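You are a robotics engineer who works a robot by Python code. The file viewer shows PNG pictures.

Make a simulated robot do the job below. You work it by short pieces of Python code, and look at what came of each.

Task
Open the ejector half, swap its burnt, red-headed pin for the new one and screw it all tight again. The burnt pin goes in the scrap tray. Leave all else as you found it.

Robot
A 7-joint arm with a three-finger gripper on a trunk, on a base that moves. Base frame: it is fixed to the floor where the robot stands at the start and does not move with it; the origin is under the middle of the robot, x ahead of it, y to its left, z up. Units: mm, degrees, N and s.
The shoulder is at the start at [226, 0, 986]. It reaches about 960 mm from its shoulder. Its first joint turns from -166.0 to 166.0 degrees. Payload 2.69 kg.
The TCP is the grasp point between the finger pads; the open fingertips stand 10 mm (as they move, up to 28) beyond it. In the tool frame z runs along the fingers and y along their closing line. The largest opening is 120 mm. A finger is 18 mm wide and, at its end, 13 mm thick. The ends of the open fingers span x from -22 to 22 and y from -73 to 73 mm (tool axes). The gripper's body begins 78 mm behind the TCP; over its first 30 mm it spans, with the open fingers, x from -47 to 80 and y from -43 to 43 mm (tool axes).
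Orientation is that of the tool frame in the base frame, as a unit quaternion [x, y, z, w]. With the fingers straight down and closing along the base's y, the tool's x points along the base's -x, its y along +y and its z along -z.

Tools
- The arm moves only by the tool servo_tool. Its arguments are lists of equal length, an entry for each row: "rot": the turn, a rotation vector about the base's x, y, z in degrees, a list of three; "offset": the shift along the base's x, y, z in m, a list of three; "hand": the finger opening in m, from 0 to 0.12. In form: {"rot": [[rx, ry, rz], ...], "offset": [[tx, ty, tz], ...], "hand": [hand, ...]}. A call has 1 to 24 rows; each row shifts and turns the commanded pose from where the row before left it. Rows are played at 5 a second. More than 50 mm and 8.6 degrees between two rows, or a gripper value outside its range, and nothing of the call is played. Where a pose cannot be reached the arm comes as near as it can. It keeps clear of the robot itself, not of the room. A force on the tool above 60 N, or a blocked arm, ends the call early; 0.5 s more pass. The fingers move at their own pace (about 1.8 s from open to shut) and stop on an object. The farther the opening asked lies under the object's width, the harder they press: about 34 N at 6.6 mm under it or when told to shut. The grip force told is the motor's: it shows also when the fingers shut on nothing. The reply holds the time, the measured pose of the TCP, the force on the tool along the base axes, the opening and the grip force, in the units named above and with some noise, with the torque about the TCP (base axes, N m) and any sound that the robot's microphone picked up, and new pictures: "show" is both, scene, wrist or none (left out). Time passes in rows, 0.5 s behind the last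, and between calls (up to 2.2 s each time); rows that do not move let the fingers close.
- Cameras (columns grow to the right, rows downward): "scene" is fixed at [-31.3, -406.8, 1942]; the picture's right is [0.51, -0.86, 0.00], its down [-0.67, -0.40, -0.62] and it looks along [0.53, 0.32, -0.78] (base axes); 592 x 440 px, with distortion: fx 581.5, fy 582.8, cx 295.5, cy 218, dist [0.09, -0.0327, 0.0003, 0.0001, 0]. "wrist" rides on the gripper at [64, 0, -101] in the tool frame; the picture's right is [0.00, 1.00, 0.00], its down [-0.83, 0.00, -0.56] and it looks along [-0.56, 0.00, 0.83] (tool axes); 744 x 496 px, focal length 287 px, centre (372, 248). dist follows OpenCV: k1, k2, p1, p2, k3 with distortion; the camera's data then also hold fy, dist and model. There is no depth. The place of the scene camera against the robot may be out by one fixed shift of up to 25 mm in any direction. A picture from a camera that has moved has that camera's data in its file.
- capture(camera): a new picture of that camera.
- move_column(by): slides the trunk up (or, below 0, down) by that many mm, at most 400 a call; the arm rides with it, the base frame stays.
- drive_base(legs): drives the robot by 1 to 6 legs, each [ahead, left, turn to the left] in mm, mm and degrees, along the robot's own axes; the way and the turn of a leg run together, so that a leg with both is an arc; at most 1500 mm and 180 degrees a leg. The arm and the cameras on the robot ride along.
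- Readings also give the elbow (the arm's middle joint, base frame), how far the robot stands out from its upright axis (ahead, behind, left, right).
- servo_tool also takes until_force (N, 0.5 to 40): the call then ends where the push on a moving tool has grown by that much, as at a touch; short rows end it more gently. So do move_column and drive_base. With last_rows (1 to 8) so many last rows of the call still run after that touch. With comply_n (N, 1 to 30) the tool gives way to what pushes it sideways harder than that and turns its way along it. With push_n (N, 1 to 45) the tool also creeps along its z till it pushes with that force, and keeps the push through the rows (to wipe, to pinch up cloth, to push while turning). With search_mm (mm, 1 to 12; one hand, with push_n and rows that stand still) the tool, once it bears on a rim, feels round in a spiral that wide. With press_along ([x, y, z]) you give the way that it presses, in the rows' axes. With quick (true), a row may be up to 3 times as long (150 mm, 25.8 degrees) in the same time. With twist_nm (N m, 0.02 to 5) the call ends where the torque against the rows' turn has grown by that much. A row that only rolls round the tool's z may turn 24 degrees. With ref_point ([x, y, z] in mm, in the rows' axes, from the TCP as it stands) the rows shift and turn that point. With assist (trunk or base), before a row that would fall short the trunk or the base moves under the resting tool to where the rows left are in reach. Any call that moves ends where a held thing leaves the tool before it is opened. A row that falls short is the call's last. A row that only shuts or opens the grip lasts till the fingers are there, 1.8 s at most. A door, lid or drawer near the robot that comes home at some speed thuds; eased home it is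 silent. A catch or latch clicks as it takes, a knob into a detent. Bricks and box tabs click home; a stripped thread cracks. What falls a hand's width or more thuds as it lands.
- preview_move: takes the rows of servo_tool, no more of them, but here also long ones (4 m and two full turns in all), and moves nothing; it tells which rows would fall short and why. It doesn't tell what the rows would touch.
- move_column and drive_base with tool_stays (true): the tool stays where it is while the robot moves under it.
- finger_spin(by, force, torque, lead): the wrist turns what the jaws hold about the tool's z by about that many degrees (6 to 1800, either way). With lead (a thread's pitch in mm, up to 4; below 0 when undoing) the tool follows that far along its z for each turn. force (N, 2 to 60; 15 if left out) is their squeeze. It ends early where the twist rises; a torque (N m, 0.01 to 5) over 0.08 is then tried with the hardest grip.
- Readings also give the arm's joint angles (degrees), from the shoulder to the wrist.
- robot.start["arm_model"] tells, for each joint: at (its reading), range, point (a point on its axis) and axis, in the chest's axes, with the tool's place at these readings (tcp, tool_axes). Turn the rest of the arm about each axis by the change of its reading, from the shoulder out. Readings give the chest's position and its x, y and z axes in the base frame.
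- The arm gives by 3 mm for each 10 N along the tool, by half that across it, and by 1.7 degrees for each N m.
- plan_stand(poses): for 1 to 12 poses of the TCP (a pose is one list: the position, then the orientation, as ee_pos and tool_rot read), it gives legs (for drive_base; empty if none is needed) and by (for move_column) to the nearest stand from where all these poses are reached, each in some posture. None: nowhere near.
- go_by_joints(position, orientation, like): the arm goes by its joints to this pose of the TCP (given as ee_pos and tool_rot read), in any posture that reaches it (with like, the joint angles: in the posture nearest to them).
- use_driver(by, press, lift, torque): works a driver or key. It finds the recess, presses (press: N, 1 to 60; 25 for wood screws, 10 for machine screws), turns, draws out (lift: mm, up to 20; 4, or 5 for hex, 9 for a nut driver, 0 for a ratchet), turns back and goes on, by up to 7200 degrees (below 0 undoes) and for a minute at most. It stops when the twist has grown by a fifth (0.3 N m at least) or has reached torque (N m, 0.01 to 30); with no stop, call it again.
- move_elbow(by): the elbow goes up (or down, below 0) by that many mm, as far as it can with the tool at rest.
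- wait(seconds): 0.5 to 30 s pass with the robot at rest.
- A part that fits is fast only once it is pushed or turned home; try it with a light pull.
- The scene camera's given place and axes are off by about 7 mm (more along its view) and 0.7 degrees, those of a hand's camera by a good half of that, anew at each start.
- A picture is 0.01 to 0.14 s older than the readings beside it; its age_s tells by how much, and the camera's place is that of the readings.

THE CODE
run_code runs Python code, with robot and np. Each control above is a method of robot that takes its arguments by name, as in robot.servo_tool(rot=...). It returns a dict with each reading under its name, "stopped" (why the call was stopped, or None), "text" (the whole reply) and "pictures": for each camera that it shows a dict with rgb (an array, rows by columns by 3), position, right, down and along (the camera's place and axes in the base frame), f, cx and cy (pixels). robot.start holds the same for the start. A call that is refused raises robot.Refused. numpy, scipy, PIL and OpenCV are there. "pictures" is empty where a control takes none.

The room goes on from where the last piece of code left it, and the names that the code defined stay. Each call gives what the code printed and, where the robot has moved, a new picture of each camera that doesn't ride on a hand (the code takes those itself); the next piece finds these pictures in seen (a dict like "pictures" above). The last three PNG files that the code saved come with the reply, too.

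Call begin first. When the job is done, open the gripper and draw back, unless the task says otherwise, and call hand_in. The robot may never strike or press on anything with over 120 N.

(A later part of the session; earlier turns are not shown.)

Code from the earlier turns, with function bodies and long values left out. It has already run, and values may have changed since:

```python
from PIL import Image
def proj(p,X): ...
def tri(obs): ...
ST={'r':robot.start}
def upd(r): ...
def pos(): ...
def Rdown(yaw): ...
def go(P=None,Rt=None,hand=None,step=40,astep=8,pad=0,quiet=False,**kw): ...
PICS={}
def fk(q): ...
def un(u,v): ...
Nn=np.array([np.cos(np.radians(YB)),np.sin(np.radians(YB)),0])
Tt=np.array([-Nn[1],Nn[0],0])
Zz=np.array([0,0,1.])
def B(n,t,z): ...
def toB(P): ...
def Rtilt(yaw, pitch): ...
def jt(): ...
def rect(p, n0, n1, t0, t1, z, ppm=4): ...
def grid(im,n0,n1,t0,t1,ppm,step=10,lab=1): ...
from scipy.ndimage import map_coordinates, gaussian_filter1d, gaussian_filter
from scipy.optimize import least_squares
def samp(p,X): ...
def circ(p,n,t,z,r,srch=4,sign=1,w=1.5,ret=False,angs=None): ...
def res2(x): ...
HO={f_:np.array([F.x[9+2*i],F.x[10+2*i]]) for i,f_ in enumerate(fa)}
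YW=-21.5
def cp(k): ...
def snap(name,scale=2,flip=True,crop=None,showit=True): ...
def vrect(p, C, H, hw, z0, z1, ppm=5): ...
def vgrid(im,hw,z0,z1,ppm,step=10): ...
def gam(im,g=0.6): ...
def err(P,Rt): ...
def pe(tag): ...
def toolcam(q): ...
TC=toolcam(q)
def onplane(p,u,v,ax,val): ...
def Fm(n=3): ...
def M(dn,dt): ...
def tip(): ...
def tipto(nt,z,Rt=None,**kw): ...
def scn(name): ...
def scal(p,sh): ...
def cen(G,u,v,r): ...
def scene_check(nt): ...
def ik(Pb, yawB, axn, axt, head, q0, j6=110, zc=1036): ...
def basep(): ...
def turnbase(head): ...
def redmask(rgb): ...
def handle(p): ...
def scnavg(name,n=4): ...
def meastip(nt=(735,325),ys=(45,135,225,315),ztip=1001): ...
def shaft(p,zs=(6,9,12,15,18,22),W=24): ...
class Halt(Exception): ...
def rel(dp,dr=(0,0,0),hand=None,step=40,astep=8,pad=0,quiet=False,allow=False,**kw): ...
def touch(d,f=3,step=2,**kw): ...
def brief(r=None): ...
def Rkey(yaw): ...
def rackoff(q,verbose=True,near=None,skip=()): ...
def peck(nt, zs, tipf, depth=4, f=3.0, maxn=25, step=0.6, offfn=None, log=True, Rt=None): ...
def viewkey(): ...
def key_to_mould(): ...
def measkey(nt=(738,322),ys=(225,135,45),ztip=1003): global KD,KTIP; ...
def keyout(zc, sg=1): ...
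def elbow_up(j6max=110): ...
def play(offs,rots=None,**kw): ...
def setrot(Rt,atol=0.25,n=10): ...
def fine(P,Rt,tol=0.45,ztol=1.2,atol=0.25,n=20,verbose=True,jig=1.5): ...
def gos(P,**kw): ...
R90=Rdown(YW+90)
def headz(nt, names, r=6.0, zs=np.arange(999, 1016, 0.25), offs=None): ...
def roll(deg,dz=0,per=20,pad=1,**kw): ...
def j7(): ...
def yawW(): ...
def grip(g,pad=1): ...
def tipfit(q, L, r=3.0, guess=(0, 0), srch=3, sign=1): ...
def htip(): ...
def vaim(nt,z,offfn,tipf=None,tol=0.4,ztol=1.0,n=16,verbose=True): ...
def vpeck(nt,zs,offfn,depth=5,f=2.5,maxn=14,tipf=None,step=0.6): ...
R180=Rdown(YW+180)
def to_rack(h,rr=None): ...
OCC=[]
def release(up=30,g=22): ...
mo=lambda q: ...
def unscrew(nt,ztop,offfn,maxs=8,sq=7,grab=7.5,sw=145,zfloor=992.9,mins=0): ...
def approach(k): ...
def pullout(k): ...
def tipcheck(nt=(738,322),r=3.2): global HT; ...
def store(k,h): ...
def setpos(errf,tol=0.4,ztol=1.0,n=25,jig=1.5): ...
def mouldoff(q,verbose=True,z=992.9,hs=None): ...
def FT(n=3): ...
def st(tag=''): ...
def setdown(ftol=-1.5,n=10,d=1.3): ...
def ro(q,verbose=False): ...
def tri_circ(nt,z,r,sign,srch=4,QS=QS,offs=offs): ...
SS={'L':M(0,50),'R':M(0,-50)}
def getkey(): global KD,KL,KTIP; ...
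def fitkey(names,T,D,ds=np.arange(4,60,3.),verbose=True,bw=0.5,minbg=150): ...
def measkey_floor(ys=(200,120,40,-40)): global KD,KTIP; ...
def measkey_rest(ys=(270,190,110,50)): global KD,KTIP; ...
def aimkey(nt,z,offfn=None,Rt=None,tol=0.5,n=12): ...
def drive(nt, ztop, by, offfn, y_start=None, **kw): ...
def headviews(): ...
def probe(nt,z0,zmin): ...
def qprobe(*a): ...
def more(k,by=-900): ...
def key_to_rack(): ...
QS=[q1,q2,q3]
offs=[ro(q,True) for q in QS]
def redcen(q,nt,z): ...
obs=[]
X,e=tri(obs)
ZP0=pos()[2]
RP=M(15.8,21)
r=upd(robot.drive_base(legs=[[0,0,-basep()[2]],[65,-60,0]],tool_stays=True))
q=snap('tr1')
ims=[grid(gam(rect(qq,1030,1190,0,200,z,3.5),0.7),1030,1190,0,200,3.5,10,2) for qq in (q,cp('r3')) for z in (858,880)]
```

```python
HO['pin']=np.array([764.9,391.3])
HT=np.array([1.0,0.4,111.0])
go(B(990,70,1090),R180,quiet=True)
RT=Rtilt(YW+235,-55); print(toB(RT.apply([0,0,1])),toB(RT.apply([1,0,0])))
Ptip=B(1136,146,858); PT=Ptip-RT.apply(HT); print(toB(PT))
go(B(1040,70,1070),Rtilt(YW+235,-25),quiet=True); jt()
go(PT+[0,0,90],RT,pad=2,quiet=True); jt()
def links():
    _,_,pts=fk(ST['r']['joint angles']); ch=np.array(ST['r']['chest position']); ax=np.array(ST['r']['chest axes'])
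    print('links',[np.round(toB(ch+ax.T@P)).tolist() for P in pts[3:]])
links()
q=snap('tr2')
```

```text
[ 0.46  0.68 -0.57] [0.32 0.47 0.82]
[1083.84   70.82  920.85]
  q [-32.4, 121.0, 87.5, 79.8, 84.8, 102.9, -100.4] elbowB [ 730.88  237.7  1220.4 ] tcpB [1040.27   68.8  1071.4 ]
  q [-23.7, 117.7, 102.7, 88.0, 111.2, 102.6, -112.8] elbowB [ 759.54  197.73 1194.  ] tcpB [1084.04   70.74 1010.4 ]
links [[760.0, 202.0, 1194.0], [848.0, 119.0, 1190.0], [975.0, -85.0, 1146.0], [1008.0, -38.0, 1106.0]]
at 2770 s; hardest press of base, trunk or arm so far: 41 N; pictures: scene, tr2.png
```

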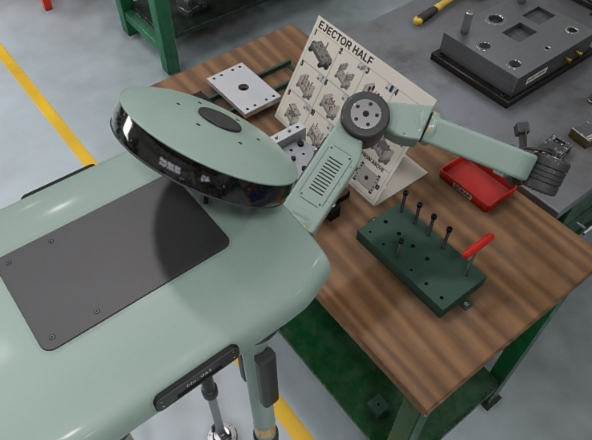

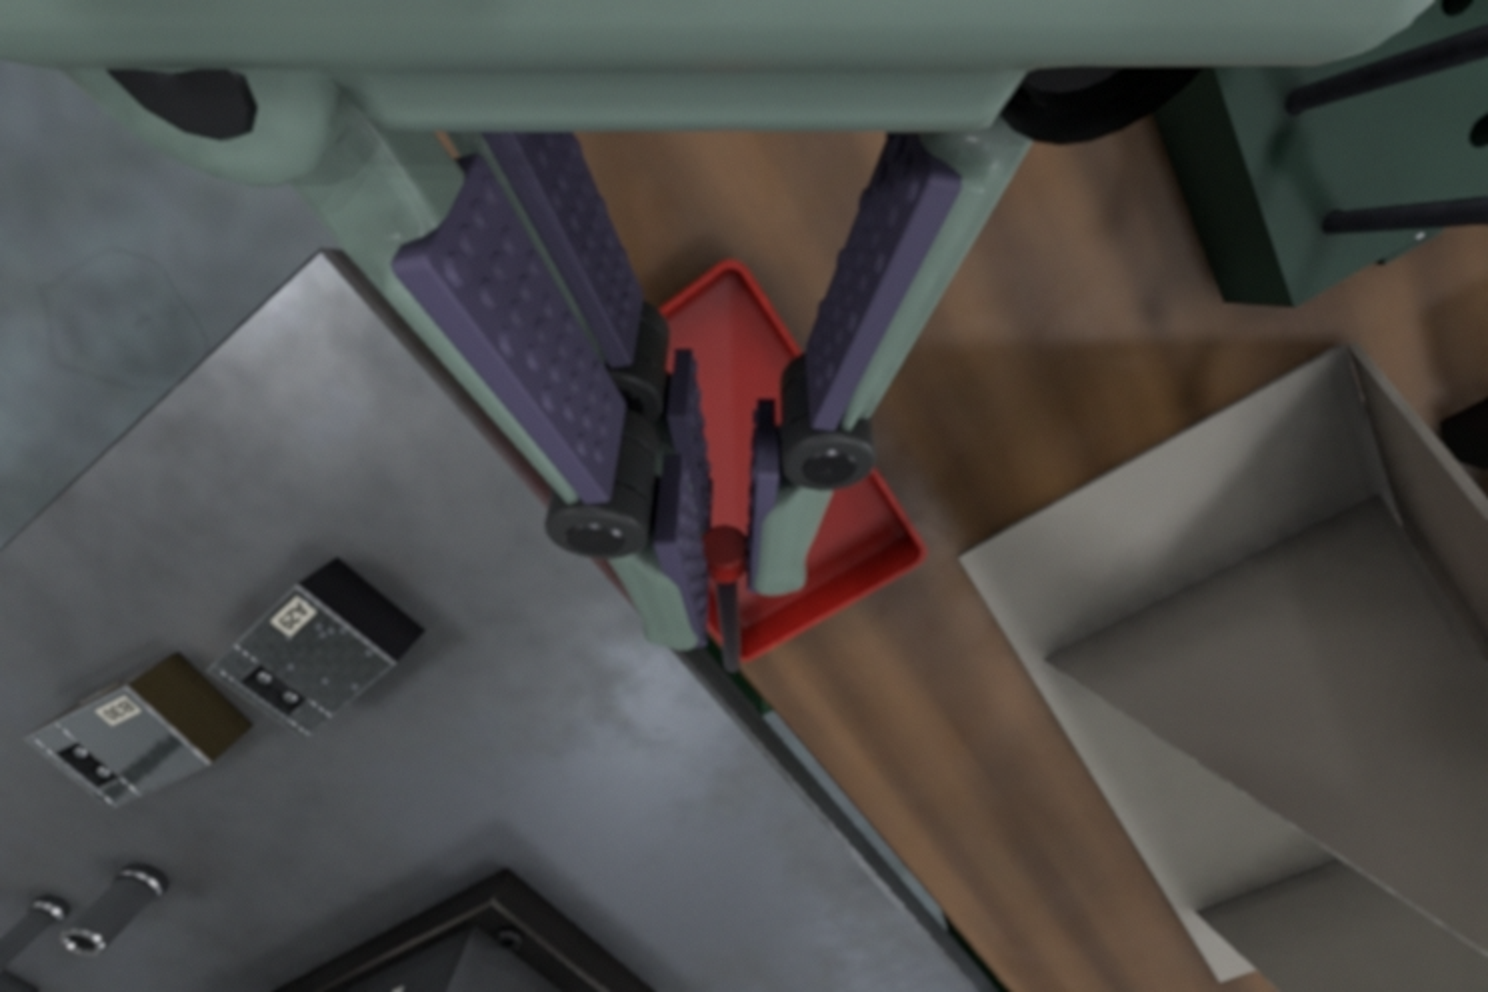

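```python
rel([0,0,-50],step=10,until_force=5,quiet=True); links()
r=touch([0,0,-52],2.5,step=3); st(); links()
q=snap('tr3')
```

```text
links [[771.0, 203.0, 1171.0], [857.0, 119.0, 1157.0], [976.0, -86.0, 1098.0], [1009.0, -39.0, 1057.0]]
t 2776.3 B [1084.54   71.37  911.5 ] yawW 235.4 z [26.4 38.6] F [-0.41 -0.6   0.1 ] T [-0.01  0.02  0.02] gap 10.1 gf 34.1 | stop: stopped in row 18: the force on the tool changed by as much as was ask
 B [1084.61   71.19  911.7 ] tilt(z->n,t) [26.43 38.57] yaw 235.4 F [-0.13 -0.23 -0.04] T [-0.02  0.    0.01] gap 10.1
links [[781.0, 202.0, 1146.0], [864.0, 118.0, 1123.0], [975.0, -87.0, 1047.0], [1008.0, -40.0, 1007.0]]
at 2777 s; hardest press of base, trunk or arm so far: 41 N; pictures: scene, tr3.png
```

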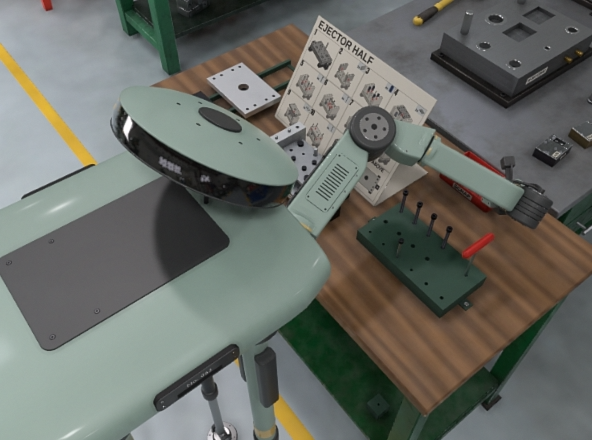

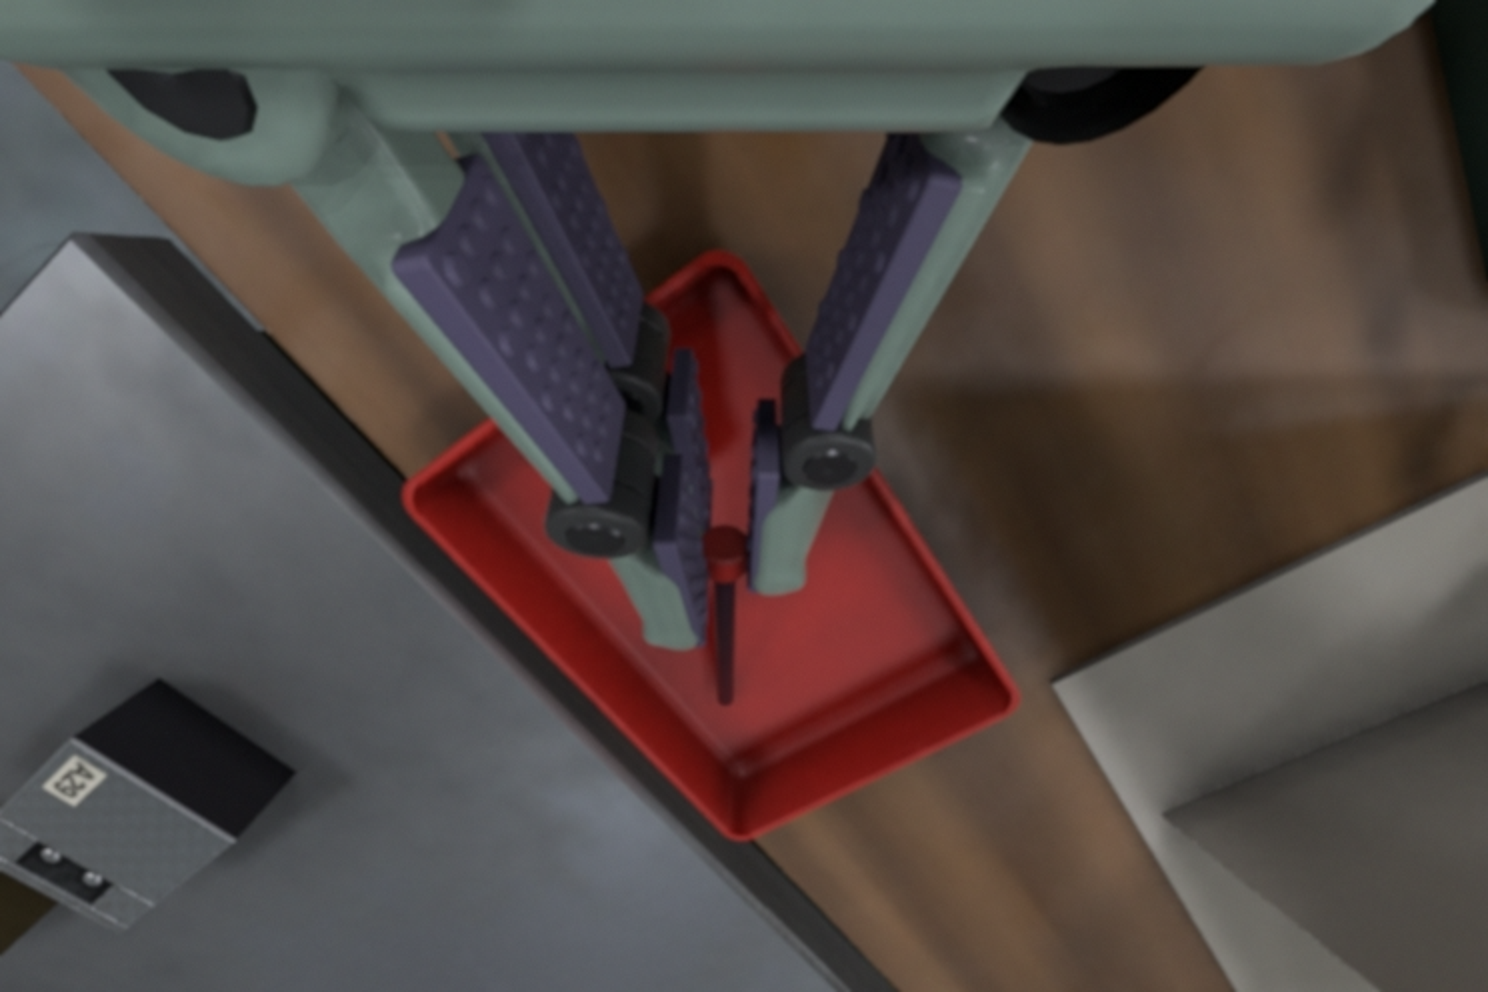

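```python
r=rel([0,0,0],hand=26,pad=4)
rel([0,0,90],step=15,quiet=True,pad=2)
q=snap('tr4')
go(B(1000,70,1080),Rtilt(YW+200,-10),hand=60,pad=2,quiet=True); jt()
```

```text
t 2778.8 B [1084.57   71.28  911.8 ] yawW 235.5 z [26.3 38.4] F [-0.37 -0.15  0.2 ] T [0.01 0.02 0.01] gap 26.2 gf 0.1 | stop: 
   | mean force: [-0.11, -0.14, -0.02]
  q [-41.2, 113.5, 72.8, 84.2, 77.1, 104.1, -67.4] elbowB [ 717.04  292.51 1186.7 ] tcpB [1000.39   68.76 1079.7 ]
at 2783 s; hardest press of base, trunk or arm so far: 41 N; pictures: scene, tr4.png
```

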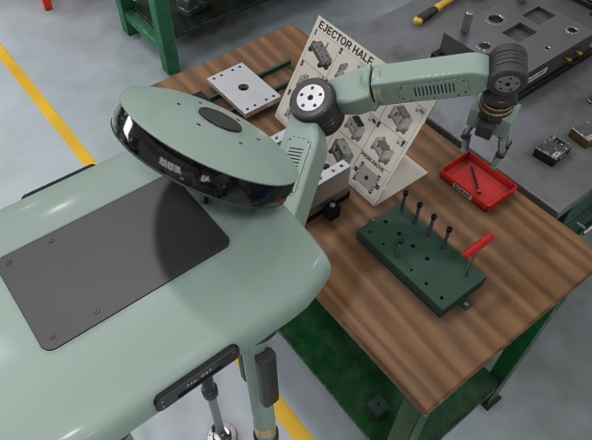

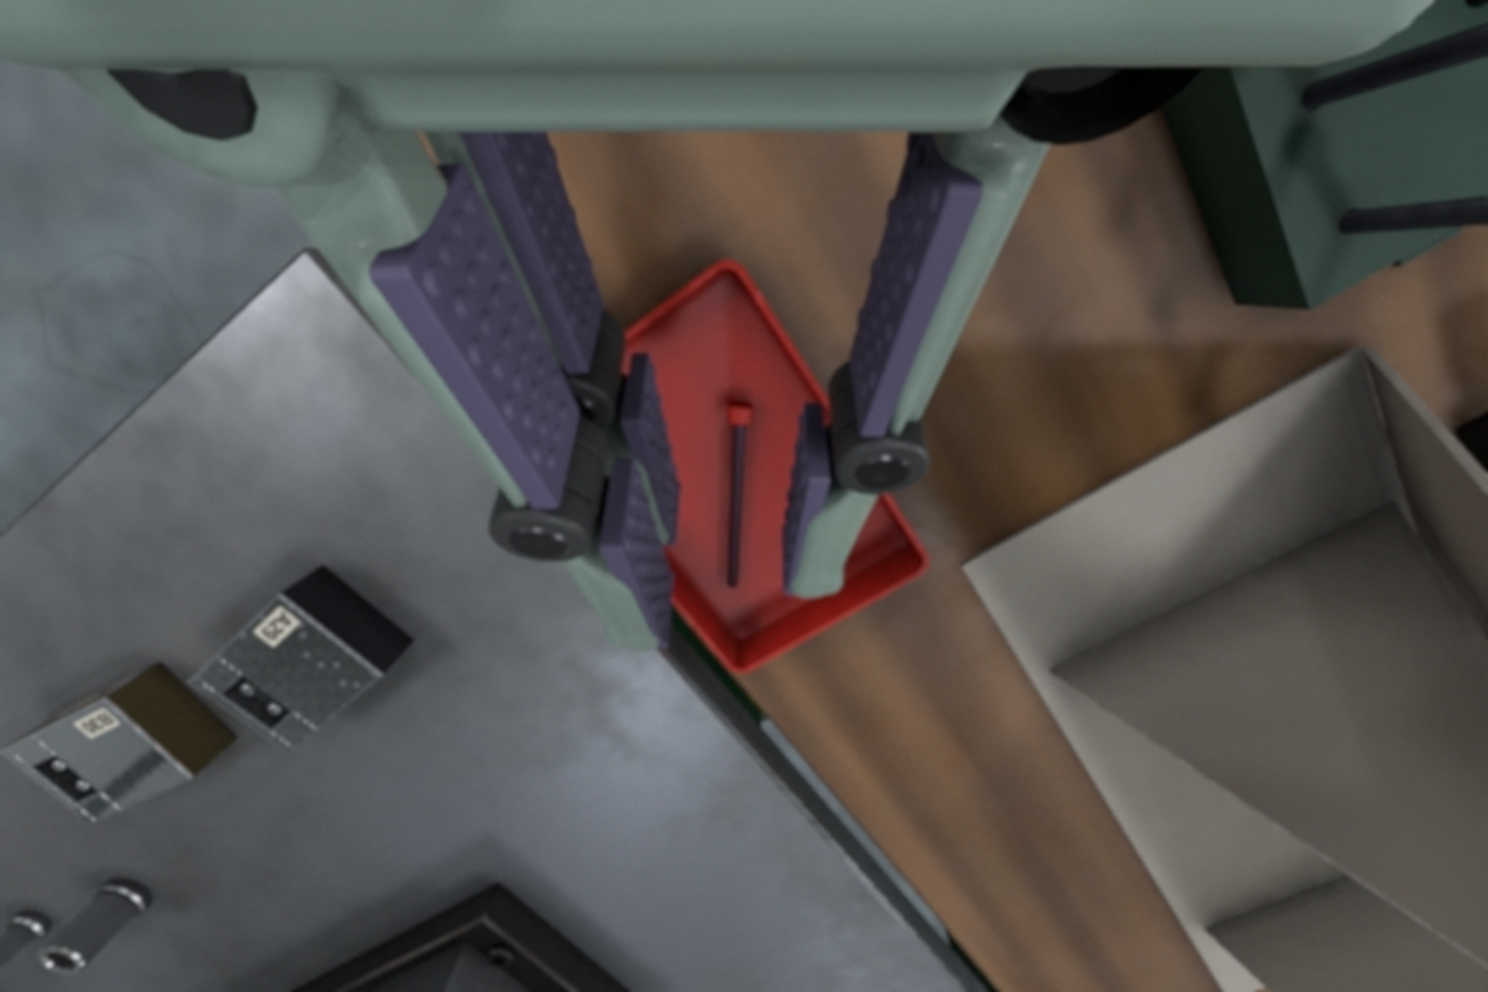

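```python
go(B(800,60,1070),R180,quiet=True)
r=upd(robot.drive_base(legs=[[-65,58,0],[0,0,30]],tool_stays=True)); brief(r); print(basep()); jt()
NP=np.array([772.07,53.0])
go(B(772,53,1020),R180,hand=60,quiet=True)
go(B(772,53,1005),R180,pad=3,quiet=True); qa=snap('np1',showit=False)
go(B(772,60,1005),Rdown(YW+90),pad=3,quiet=True); qb=snap('np2',showit=False)
oa=rackoff(qa,True,near=NP,skip=OCC); ob=rackoff(qb,True,near=NP,skip=OCC)
ims=[grid(gam(rect(q,757+o[0],787+o[0],38+o[1],68+o[1],z,14),0.5),757,787,38,68,14,2,2) for q,o in ((qa,oa),(qb,ob)) for z in (950,952,954)]
Image.fromarray(np.vstack([np.hstack(ims[:3]),np.hstack(ims[3:])])).save('all.png')
```

```text
t 2791.1 B [ 800.66   54.29 1067.6 ] yawW 179.2 z [-0.2  0.2] F [0.28 0.11 0.3 ] T [ 0.02  0.01 -0.01] gap 59.8 gf 0.0 | stop: 
[159.6  155.94  30.3 ]
  q [4.7, 118.4, 76.7, 89.1, 61.1, 102.3, -70.1] elbowB [ 652.59  369.25 1212.5 ] tcpB [ 800.66   54.29 1067.6 ]
rack offsets [[0.04, 0.4], [0.15, 0.26], [0.12, 0.1], [0.27, -0.18], [-0.04, 0.51], [0.05, 0.3], [0.07, 0.02], [0.19, -0.42], [0.26, -0.49]]
rack offsets [[-0.86, 0.42], [-0.58, 0.32], [-0.54, 0.15], [-1.06, 0.38], [-0.87, 0.28], [-0.66, 0.2]]
at 2796 s; hardest press of base, trunk or arm so far: 41 N; pictures: scene, all.png
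```

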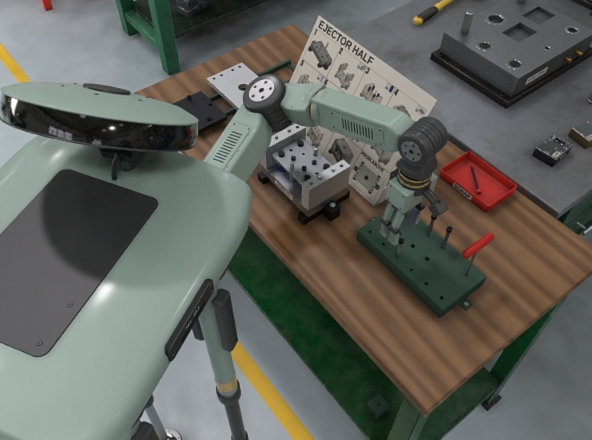

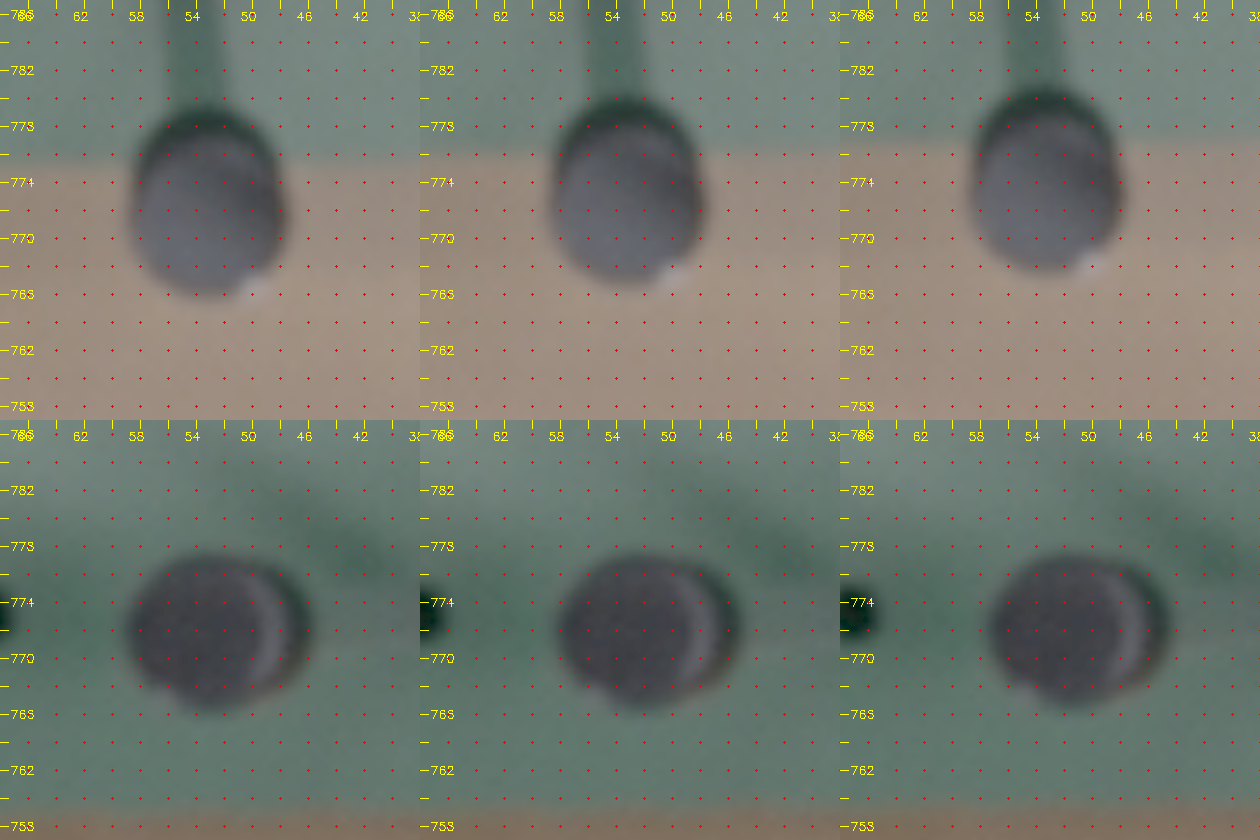

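```python
NP=np.array([771.9,53.0]); ofn=lambda q: rackoff(q,False,near=NP,skip=OCC)
grip(20); gos(B(*NP,985),pad=1); setrot(R90,0.15,14)
vaim(NP,982,ofn,pos,tol=0.8,n=5)
rel([0,0,-14],step=3,until_force=3,quiet=True)
vaim(NP,967.3,ofn,pos,tol=0.3,ztol=0.6,n=20)
q=snap('np3',scale=4,crop=(270,140,490,380))
grip(15); grip(0,3); st(); zg=pos()[2]
rel([0,0,50],step=3,until_force=5,quiet=True); st()
gos(B(772,80,1115)); gos(B(765,250,1120)); turnbase(42)
gos(B(*M(0,0),1115)); gos(B(*M(0,0),1075),step=10,pad=1)
r=touch([0,0,-25],2.2,step=1.5); Fm(); L=pos()[2]-950.9; print('L',L,'rack bottom',zg-L)
rel([0,0,10],pad=2,quiet=True)
q=snap('np4',scale=4,crop=(270,100,490,340)); print(tipfit(q,L,r=2.5))
```

```text
vaim True 2 err [ 0.31  0.93 -0.8 ] off [-0.47  0.31]
vaim True 26 err [ 0.46 -0.3   0.2 ] off [0.15 0.35]
 B [771.72  53.59 966.9 ] tilt(z->n,t) [ 0.1  -0.06] yaw 90.3 F [0.75 0.13 0.09] T [-0.   -0.05  0.01] gap 10.2
 B [ 773.28   52.93 1017.7 ] tilt(z->n,t) [0. 0.] yaw 90.3 F [-0.24  0.12 -0.07] T [-0.02 -0.   -0.01] gap 10.2
base [164.23 156.52  41.6 ]
  q [-5.4, 117.7, 64.9, 93.5, 58.9, 110.4, 31.0] elbowB [ 564.3   513.59 1212.3 ] tcpB [ 765.07  245.15 1121.7 ]
t 2839.5 B [ 751.78  372.55 1058.6 ] yawW 90.1 z [0.  0.3] F [-0.02 -0.22 -0.3 ] T [ 0.03 -0.03  0.  ] gap 10.2 gf 34.2 | stop: stopped in row 12: the force on the tool changed by as much as was ask
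L 107.69999999999993 rack bottom 859.2
(array([  0.01,   0.15, 107.7 ]), array([  0.1 ,   0.14, 107.7 ]), np.float64(2.429055886523511), np.float64(0.035072519743302534), np.float64(91.9396407603218))
at 2841 s; hardest press of base, trunk or arm so far: 41 N; pictures: scene, np3.png, np4.png
```

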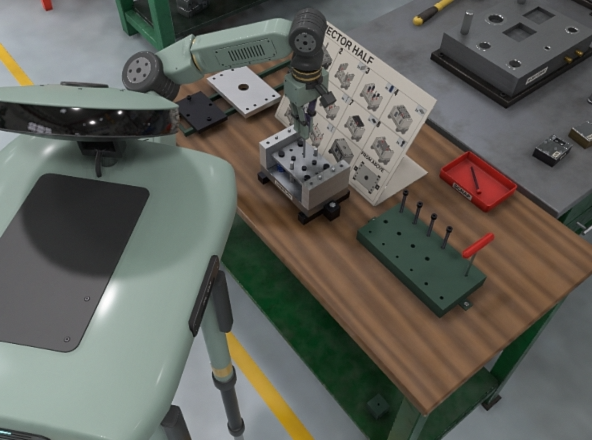

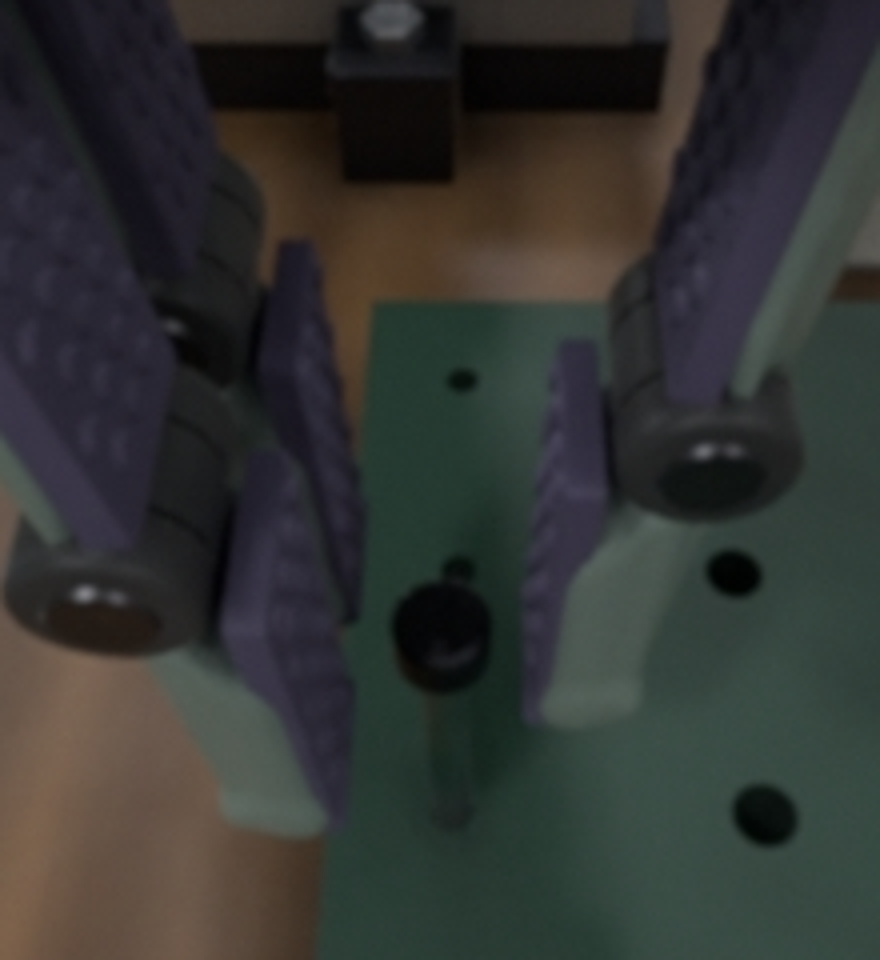

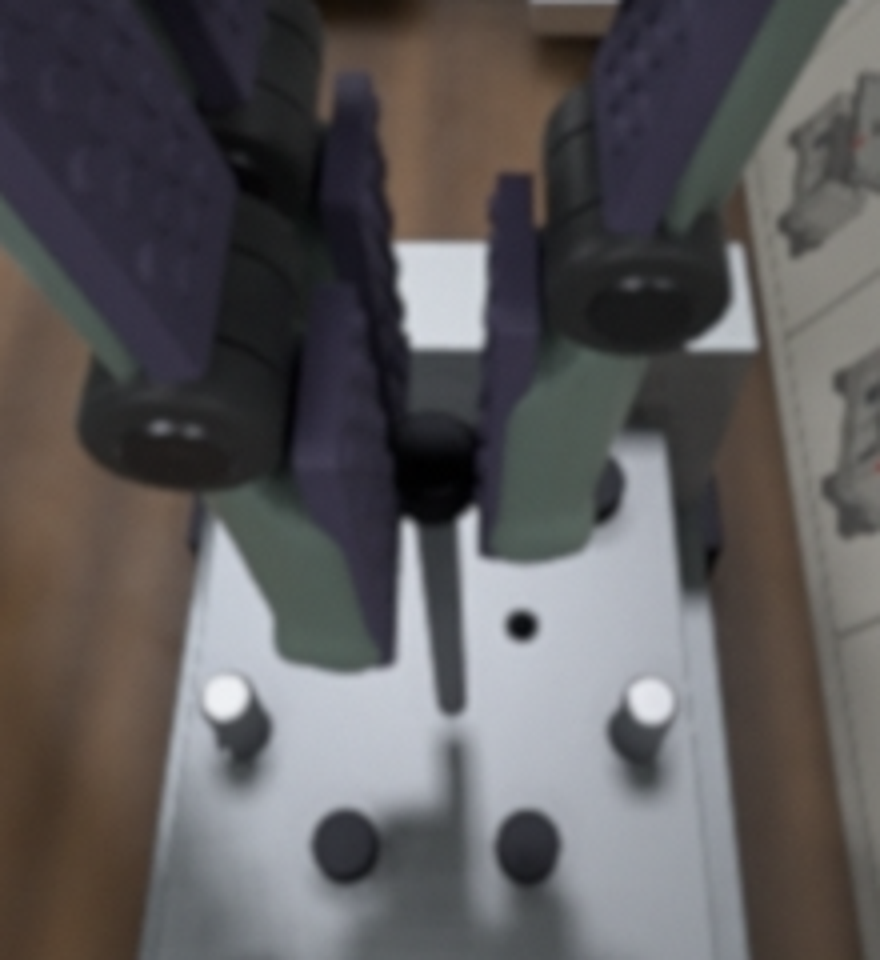

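```python
HT=np.array([0.05,0.15,107.7])
FE={'thR':(SS['R'],950.7,3.8,1),'pB':(M(37,0),971.4,4.3,-1),'pF':(M(-37,0),971.4,4.3,-1)}
def feo(q):
    out={}
    for k,(nt,z,r_,sg) in FE.items():
        c=circ(q,*nt,z,r_,srch=2.5,sign=sg)
        if c is not None and c[3]>0.7: out[k]=c[:2]-nt
    return out
gos(B(*HO['pin'],950.9+107.7+22),pad=1); setrot(R90,0.15,14)
q=snap('tmp',showit=False); f0=feo(q); h=circ(q,*HO['pin'],950.7,2.85,srch=3); print(f0,h-np.r_[HO['pin'],0,0])
REF={k:v-(h[:2]-HO['pin']) for k,v in f0.items()}
def pino(q):
    f=feo(q); L=[f[k]-REF[k] for k in f if k in REF]
    return np.mean(L,0) if L else np.zeros(2)
rel([0,0,-15],step=5,until_force=3,quiet=True)
ok=vpeck(HO['pin'],950.9,pino,depth=7,f=2.2,step=0.5); print(ok)
q=snap('np5',scale=4,crop=(270,100,490,340))
```

```text
{'thR': array([-0.18,  0.29]), 'pB': array([-0.24,  0.1 ]), 'pF': array([0.12, 0.05])} [-0.19  0.72  3.03  0.86]
peck 0 [-0.6   0.25] dz -5.7 F [ 1.21  0.49 -0.7 ] 
True
at 2866 s; hardest press of base, trunk or arm so far: 41 N; pictures: scene, np5.png
```

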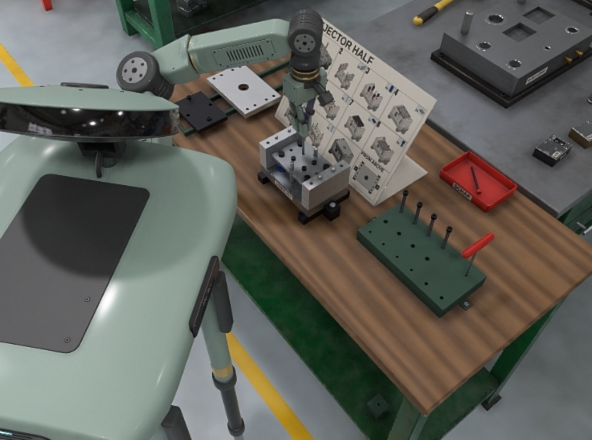

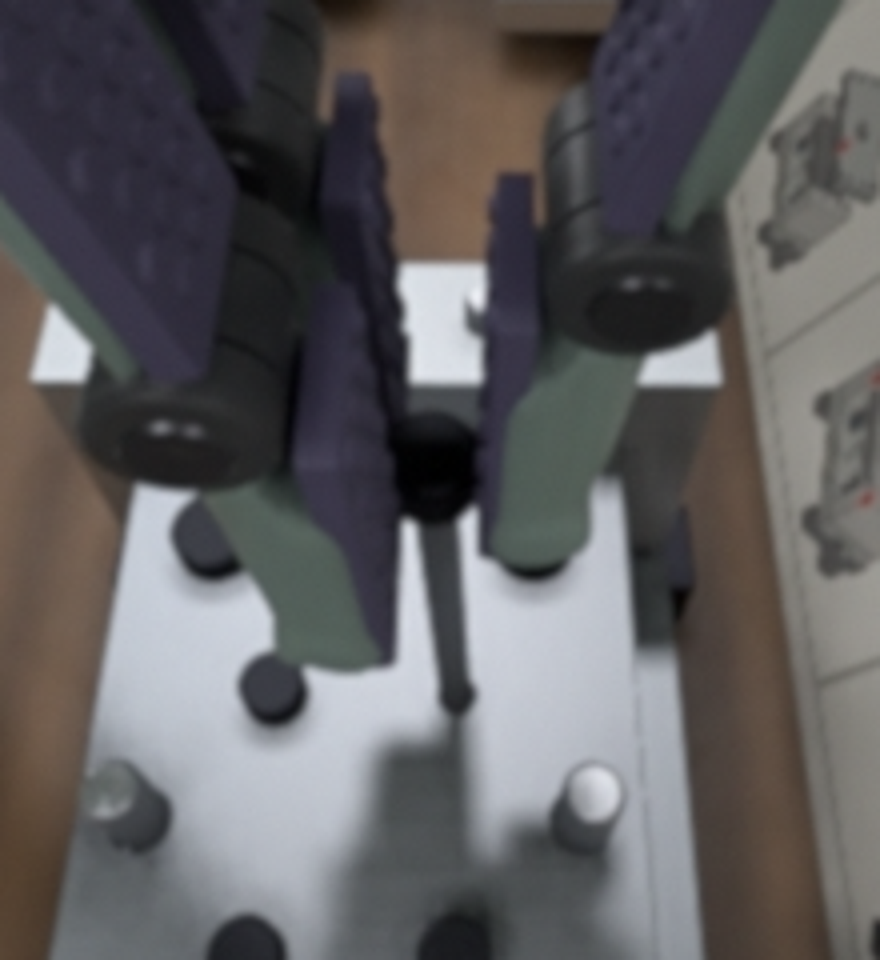

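```python
r=touch([0,0,908-htip()[2]],4,step=3); st(); print(toB(htip()))
vaim(HO['pin'],906.5,pino,tol=0.4,n=10)
r=touch([0,0,-14],3,step=1.5); st(); print(toB(htip()))
```

```text
B [ 765.25  391.26 1014.2 ] tilt(z->n,t) [ 0.25 -0.03] yaw 89.9 F [ 2.19 -1.44  0.12] T [-0.08 -0.14  0.01] gap 10.2
[765.58 391.15 906.5 ]
vaim True 16 err [-0.21  0.62 -0.3 ] off [-0.79  0.6 ]
 B [ 764.48  391.05 1001.8 ] tilt(z->n,t) [-0.25  0.03] yaw 89.9 F [ 0.12 -0.02 -0.18] T [-0. -0.  0.] gap 10.2
[763.85 391.06 894.1 ]
at 2885 s; hardest press of base, trunk or arm so far: 41 N; pictures: scene
```

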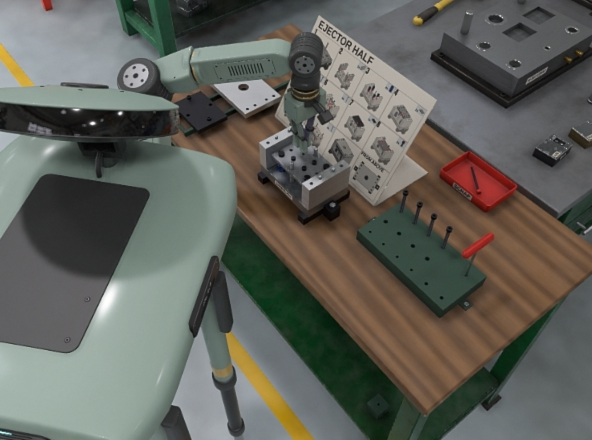

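```python
r=touch([0,0,-28],6,step=2); st()
if pos()[2]>978: raise Halt('high')
grip(17,2); rel([0,0,35],step=5,until_force=4,quiet=True)
go(B(750,360,1020),R90,hand=120,pad=3,quiet=True); q=snap('j1')
o=ro(q,True)
Image.fromarray(np.hstack([grid(gam(rect(qq,715+oo[0],785+oo[0],335+oo[1],410+oo[1],958.5,9),0.7),715,785,335,410,9,5,2) for qq,oo in ((cp('i1'),offs[0]),(q,o))])).save('all.png')
```

```text
t 2888.3 B [763.71 392.15 976.2 ] yawW 89.9 z [-0.1  0.1] F [0.02 0.22 0.4 ] T [ 0.01 -0.02  0.  ] gap 10.2 gf 33.9 | stop: stopped in row 14: the force on the tool changed by as much as was ask
 B [763.49 392.16 976.3 ] tilt(z->n,t) [0.29 0.22] yaw 89.9 F [3.28 0.59 0.3 ] T [-0.  -0.1  0. ] gap 10.2
mould offsets [[0.12, 0.18], [-0.15, 0.24], [0.03, -0.03], [-0.17, -0.21]]
at 2894 s; hardest press of base, trunk or arm so far: 41 N; pictures: scene, j1.png, all.png
```

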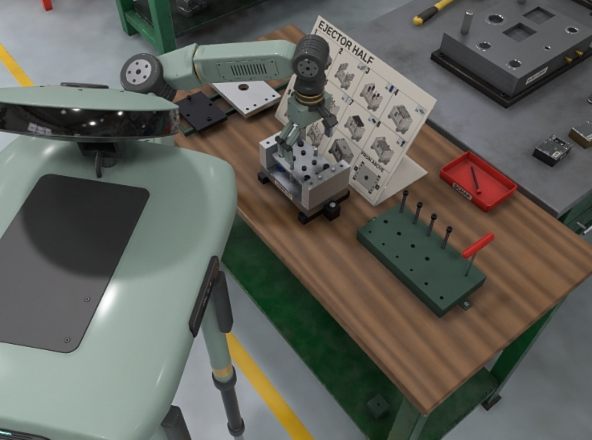

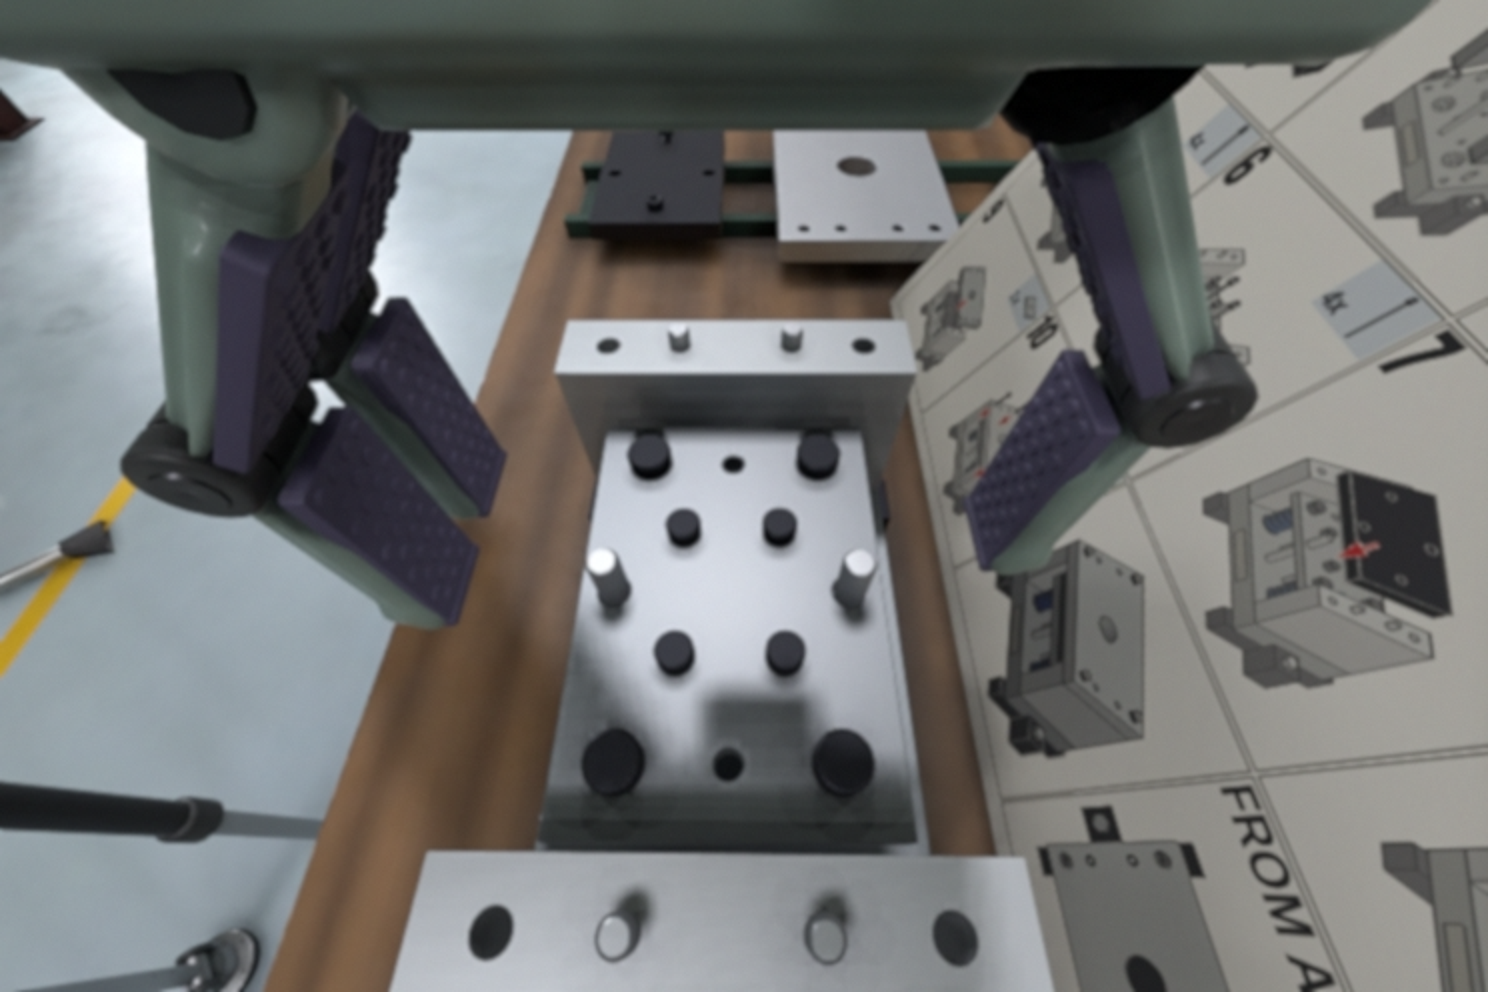

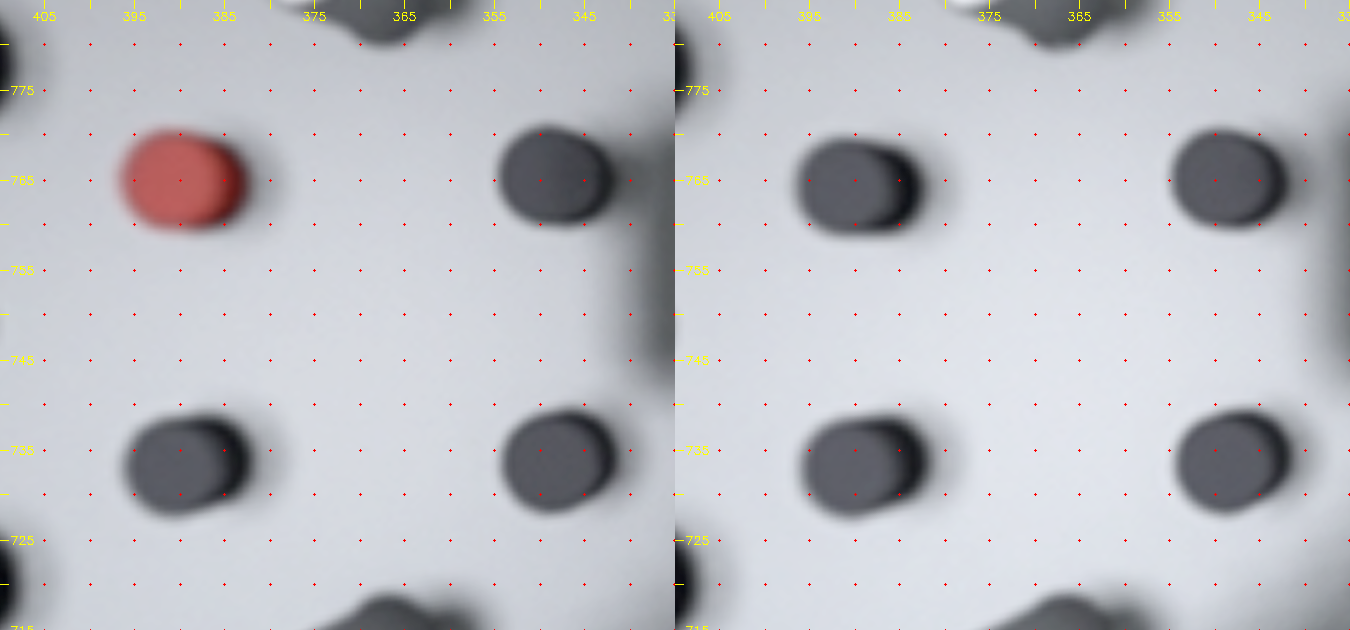

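```python
def rectfit(q,c,yaw,hn,ht,z,sides='FBLR',srch=4,sign=1,verbose=False,spans=None):
    # fits a rectangle of half sizes hn,ht at height z; sign=1: darker inside. yaw in bench degrees
    c=np.array(c,float)
    for it in range(2):
        a=np.radians(yaw); u=np.cos(a)*Nn+np.sin(a)*Tt; v=-np.sin(a)*Nn+np.cos(a)*Tt; C=B(*c,z); A=[];b=[]
        for sd,(o,al,h,hl) in {'B':(u,v,hn,ht),'F':(-u,v,hn,ht),'L':(v,u,ht,hn),'R':(-v,u,ht,hn)}.items():
            if sd not in sides: continue
            for s in np.linspace(-hl+3,hl-3,25):
                P=C+o*h+al*s; uv=proj(q,P)
                if not(8<uv[0]<736 and 8<uv[1]<425): continue
                w=srch if it==0 else 2.0; rr=np.arange(-w,w,0.05); val=samp(q,P+rr[:,None]*o); g=sign*gaussian_filter1d(val,4,order=1,mode='nearest')*20; k=g.argmax()
                if g[k]<12 or k<4 or k>len(rr)-5: continue
                A.append([o@Nn,o@Tt,np.cross(Zz,al*s)@o,sd in 'FB',sd in 'LR']); b.append(rr[k])
        A=np.array(A,float);b=np.array(b)
        f=least_squares(lambda x:np.r_[A@x-b,x[3]*0.3,x[4]*0.3,x[0]*0.01,x[1]*0.01],np.zeros(5),loss='cauchy',f_scale=0.15); x=f.x
        c=c+x[:2]; yaw+=np.degrees(x[2])
    if verbose: print('rect',c,'yaw',round(yaw,2),'size',2*(hn+x[3]),2*(ht+x[4]),'n',len(b),'inl',(abs(f.fun)<0.3).sum())
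    return c,yaw
for k in ('b4','b5'):
    q=cp(k); b=toB(q['tcp']); c,y=rectfit(q,b[:2],0.5,48,68,b[2]-8.0,verbose=True); print(k,c-b[:2])
gos(B(720,560,1040)); go(B(682,750,980),R90,hand=112,quiet=True); gos(B(682,758,925),step=15,pad=2)
q=snap('c1'); c,y=rectfit(q,(681.5,757.5),0.5,48,68,880.3,verbose=True); jt()
```

```text
rect [749.53 370.99] yaw 0.54 size 96.09623745022066 136.20518910312353 n 86 inl 85
b4 [-0.58 -0.89]
rect [681.68 757.63] yaw 0.57 size 96.31673698101561 136.42707644447995 n 89 inl 90
b5 [-0.5  -2.35]
rect [681.66 757.33] yaw 0.62 size 96.94902845095498 137.39536806390112 n 69 inl 70
  q [-52.9, 101.1, 83.3, 82.5, 80.1, 97.8, 100.3] elbowB [ 337.88  662.62 1105.6 ] tcpB [680.86 760.32 924.9 ]
at 2898 s; hardest press of base, trunk or arm so far: 41 N; pictures: scene, c1.png
```

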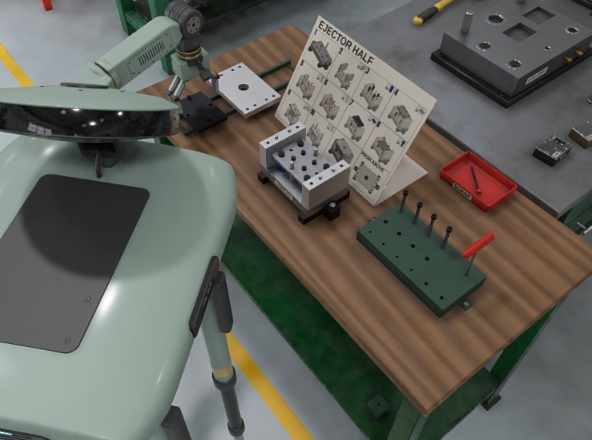

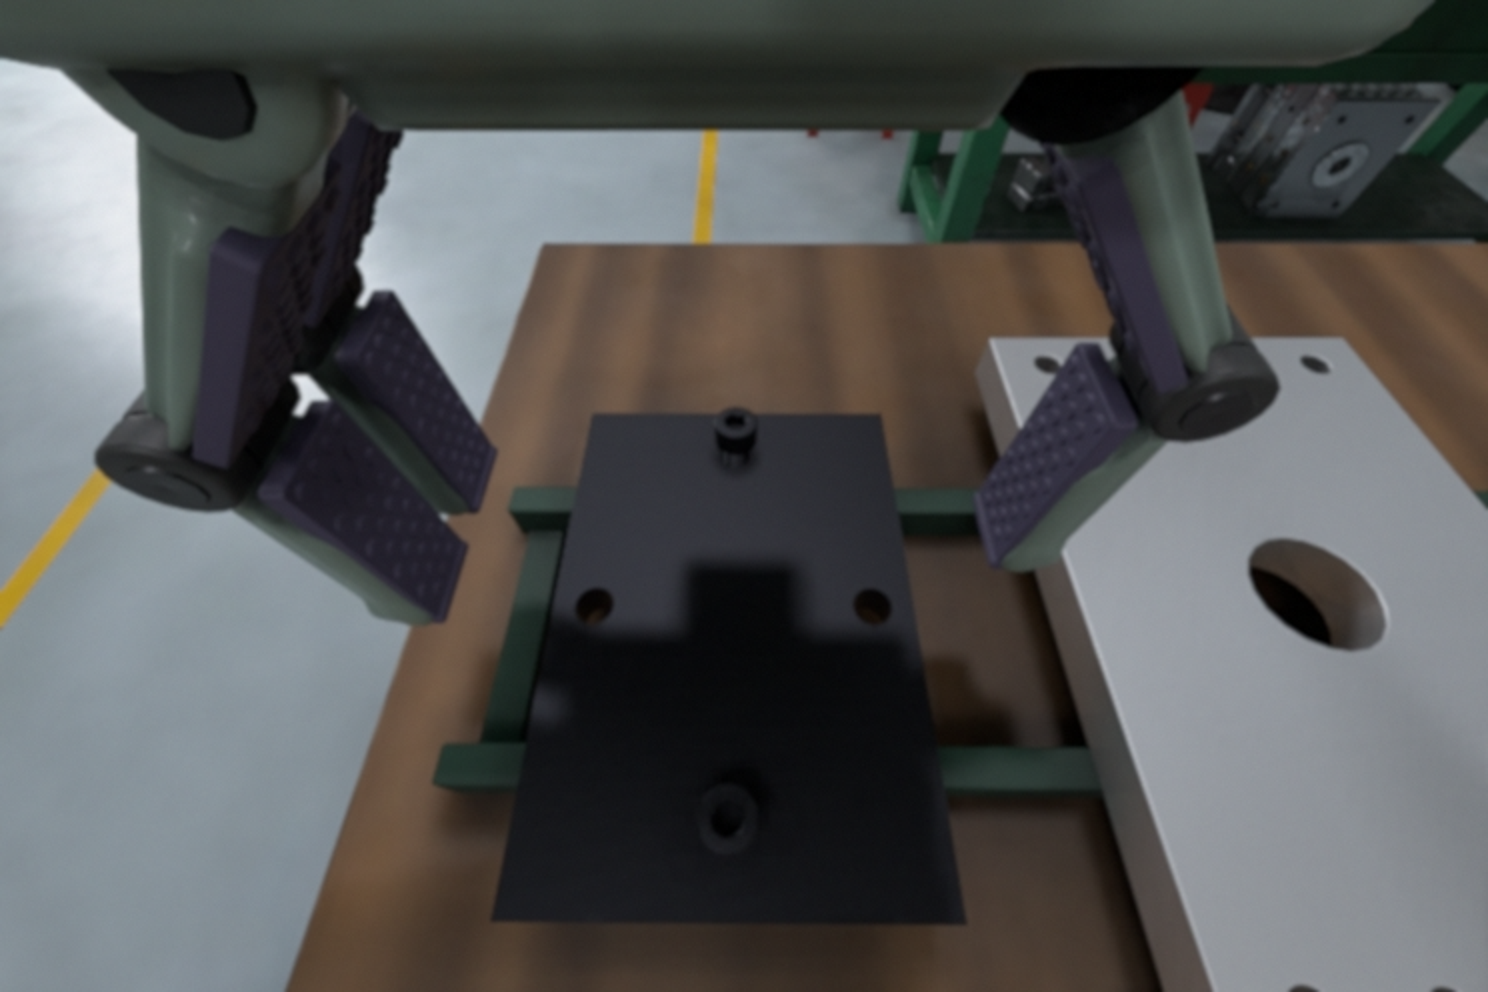

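```python
for k in ('b2','b3','b4','b5','b6','c1','j1','np4','np5','n4','g4','g5','key6','m2'):
    p=PICS[k]; w=p.get('raw',p); Ri=p['trot'].inv(); print(k,Ri.apply(w['position']-p['tcp']),np.round(Ri.apply(w['along'])*57.3,2),np.round(Ri.apply(w['right'])*57.3,2))
```

```text
b2 [  63.42   -0.2  -101.9 ] [-31.92   0.17  47.59] [ 0.25 57.3  -0.03]
b3 [  64.15    0.73 -101.94] [-31.82   0.07  47.65] [ 0.29 57.3   0.1 ]
b4 [  63.93    0.35 -101.14] [-31.79   0.05  47.68] [ 0.2  57.3   0.07]
b5 [  65.45    0.21 -101.24] [-31.79   0.12  47.67] [ 0.4  57.3   0.12]
b6 [  65.06    0.58 -101.84] [-31.8    0.18  47.66] [ 0.39 57.3   0.05]
c1 [  63.91   -0.36 -102.72] [-31.88   0.22  47.61] [ 0.2  57.3  -0.13]
j1 [  63.21   -0.32 -101.42] [-31.86   0.19  47.63] [ 0.3  57.3  -0.02]
np4 [  63.95   -0.22 -101.58] [-31.78   0.08  47.68] [ 0.16 57.3   0.02]
np5 [  63.64    0.31 -102.14] [-31.87   0.15  47.62] [ 0.26 57.3  -0.  ]
n4 [  63.72   -0.94 -100.53] [-31.81   0.09  47.66] [ 0.12 57.3  -0.03]
g4 [  62.65   -1.65 -100.44] [-31.8    0.07  47.66] [ 0.19 57.3   0.05]
g5 [  64.73    1.15 -102.86] [-31.76   0.06  47.69] [ 0.34 57.3   0.16]
key6 [  62.66   -0.05 -101.15] [-31.9   0.1  47.6] [ 0.17 57.3  -0.01]
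m2 [  63.26    0.23 -102.12] [-31.83   0.28  47.64] [ 0.36 57.3  -0.1 ]
at 2898 s; hardest press of base, trunk or arm so far: 41 N; pictures: none, as the robot has not moved
```

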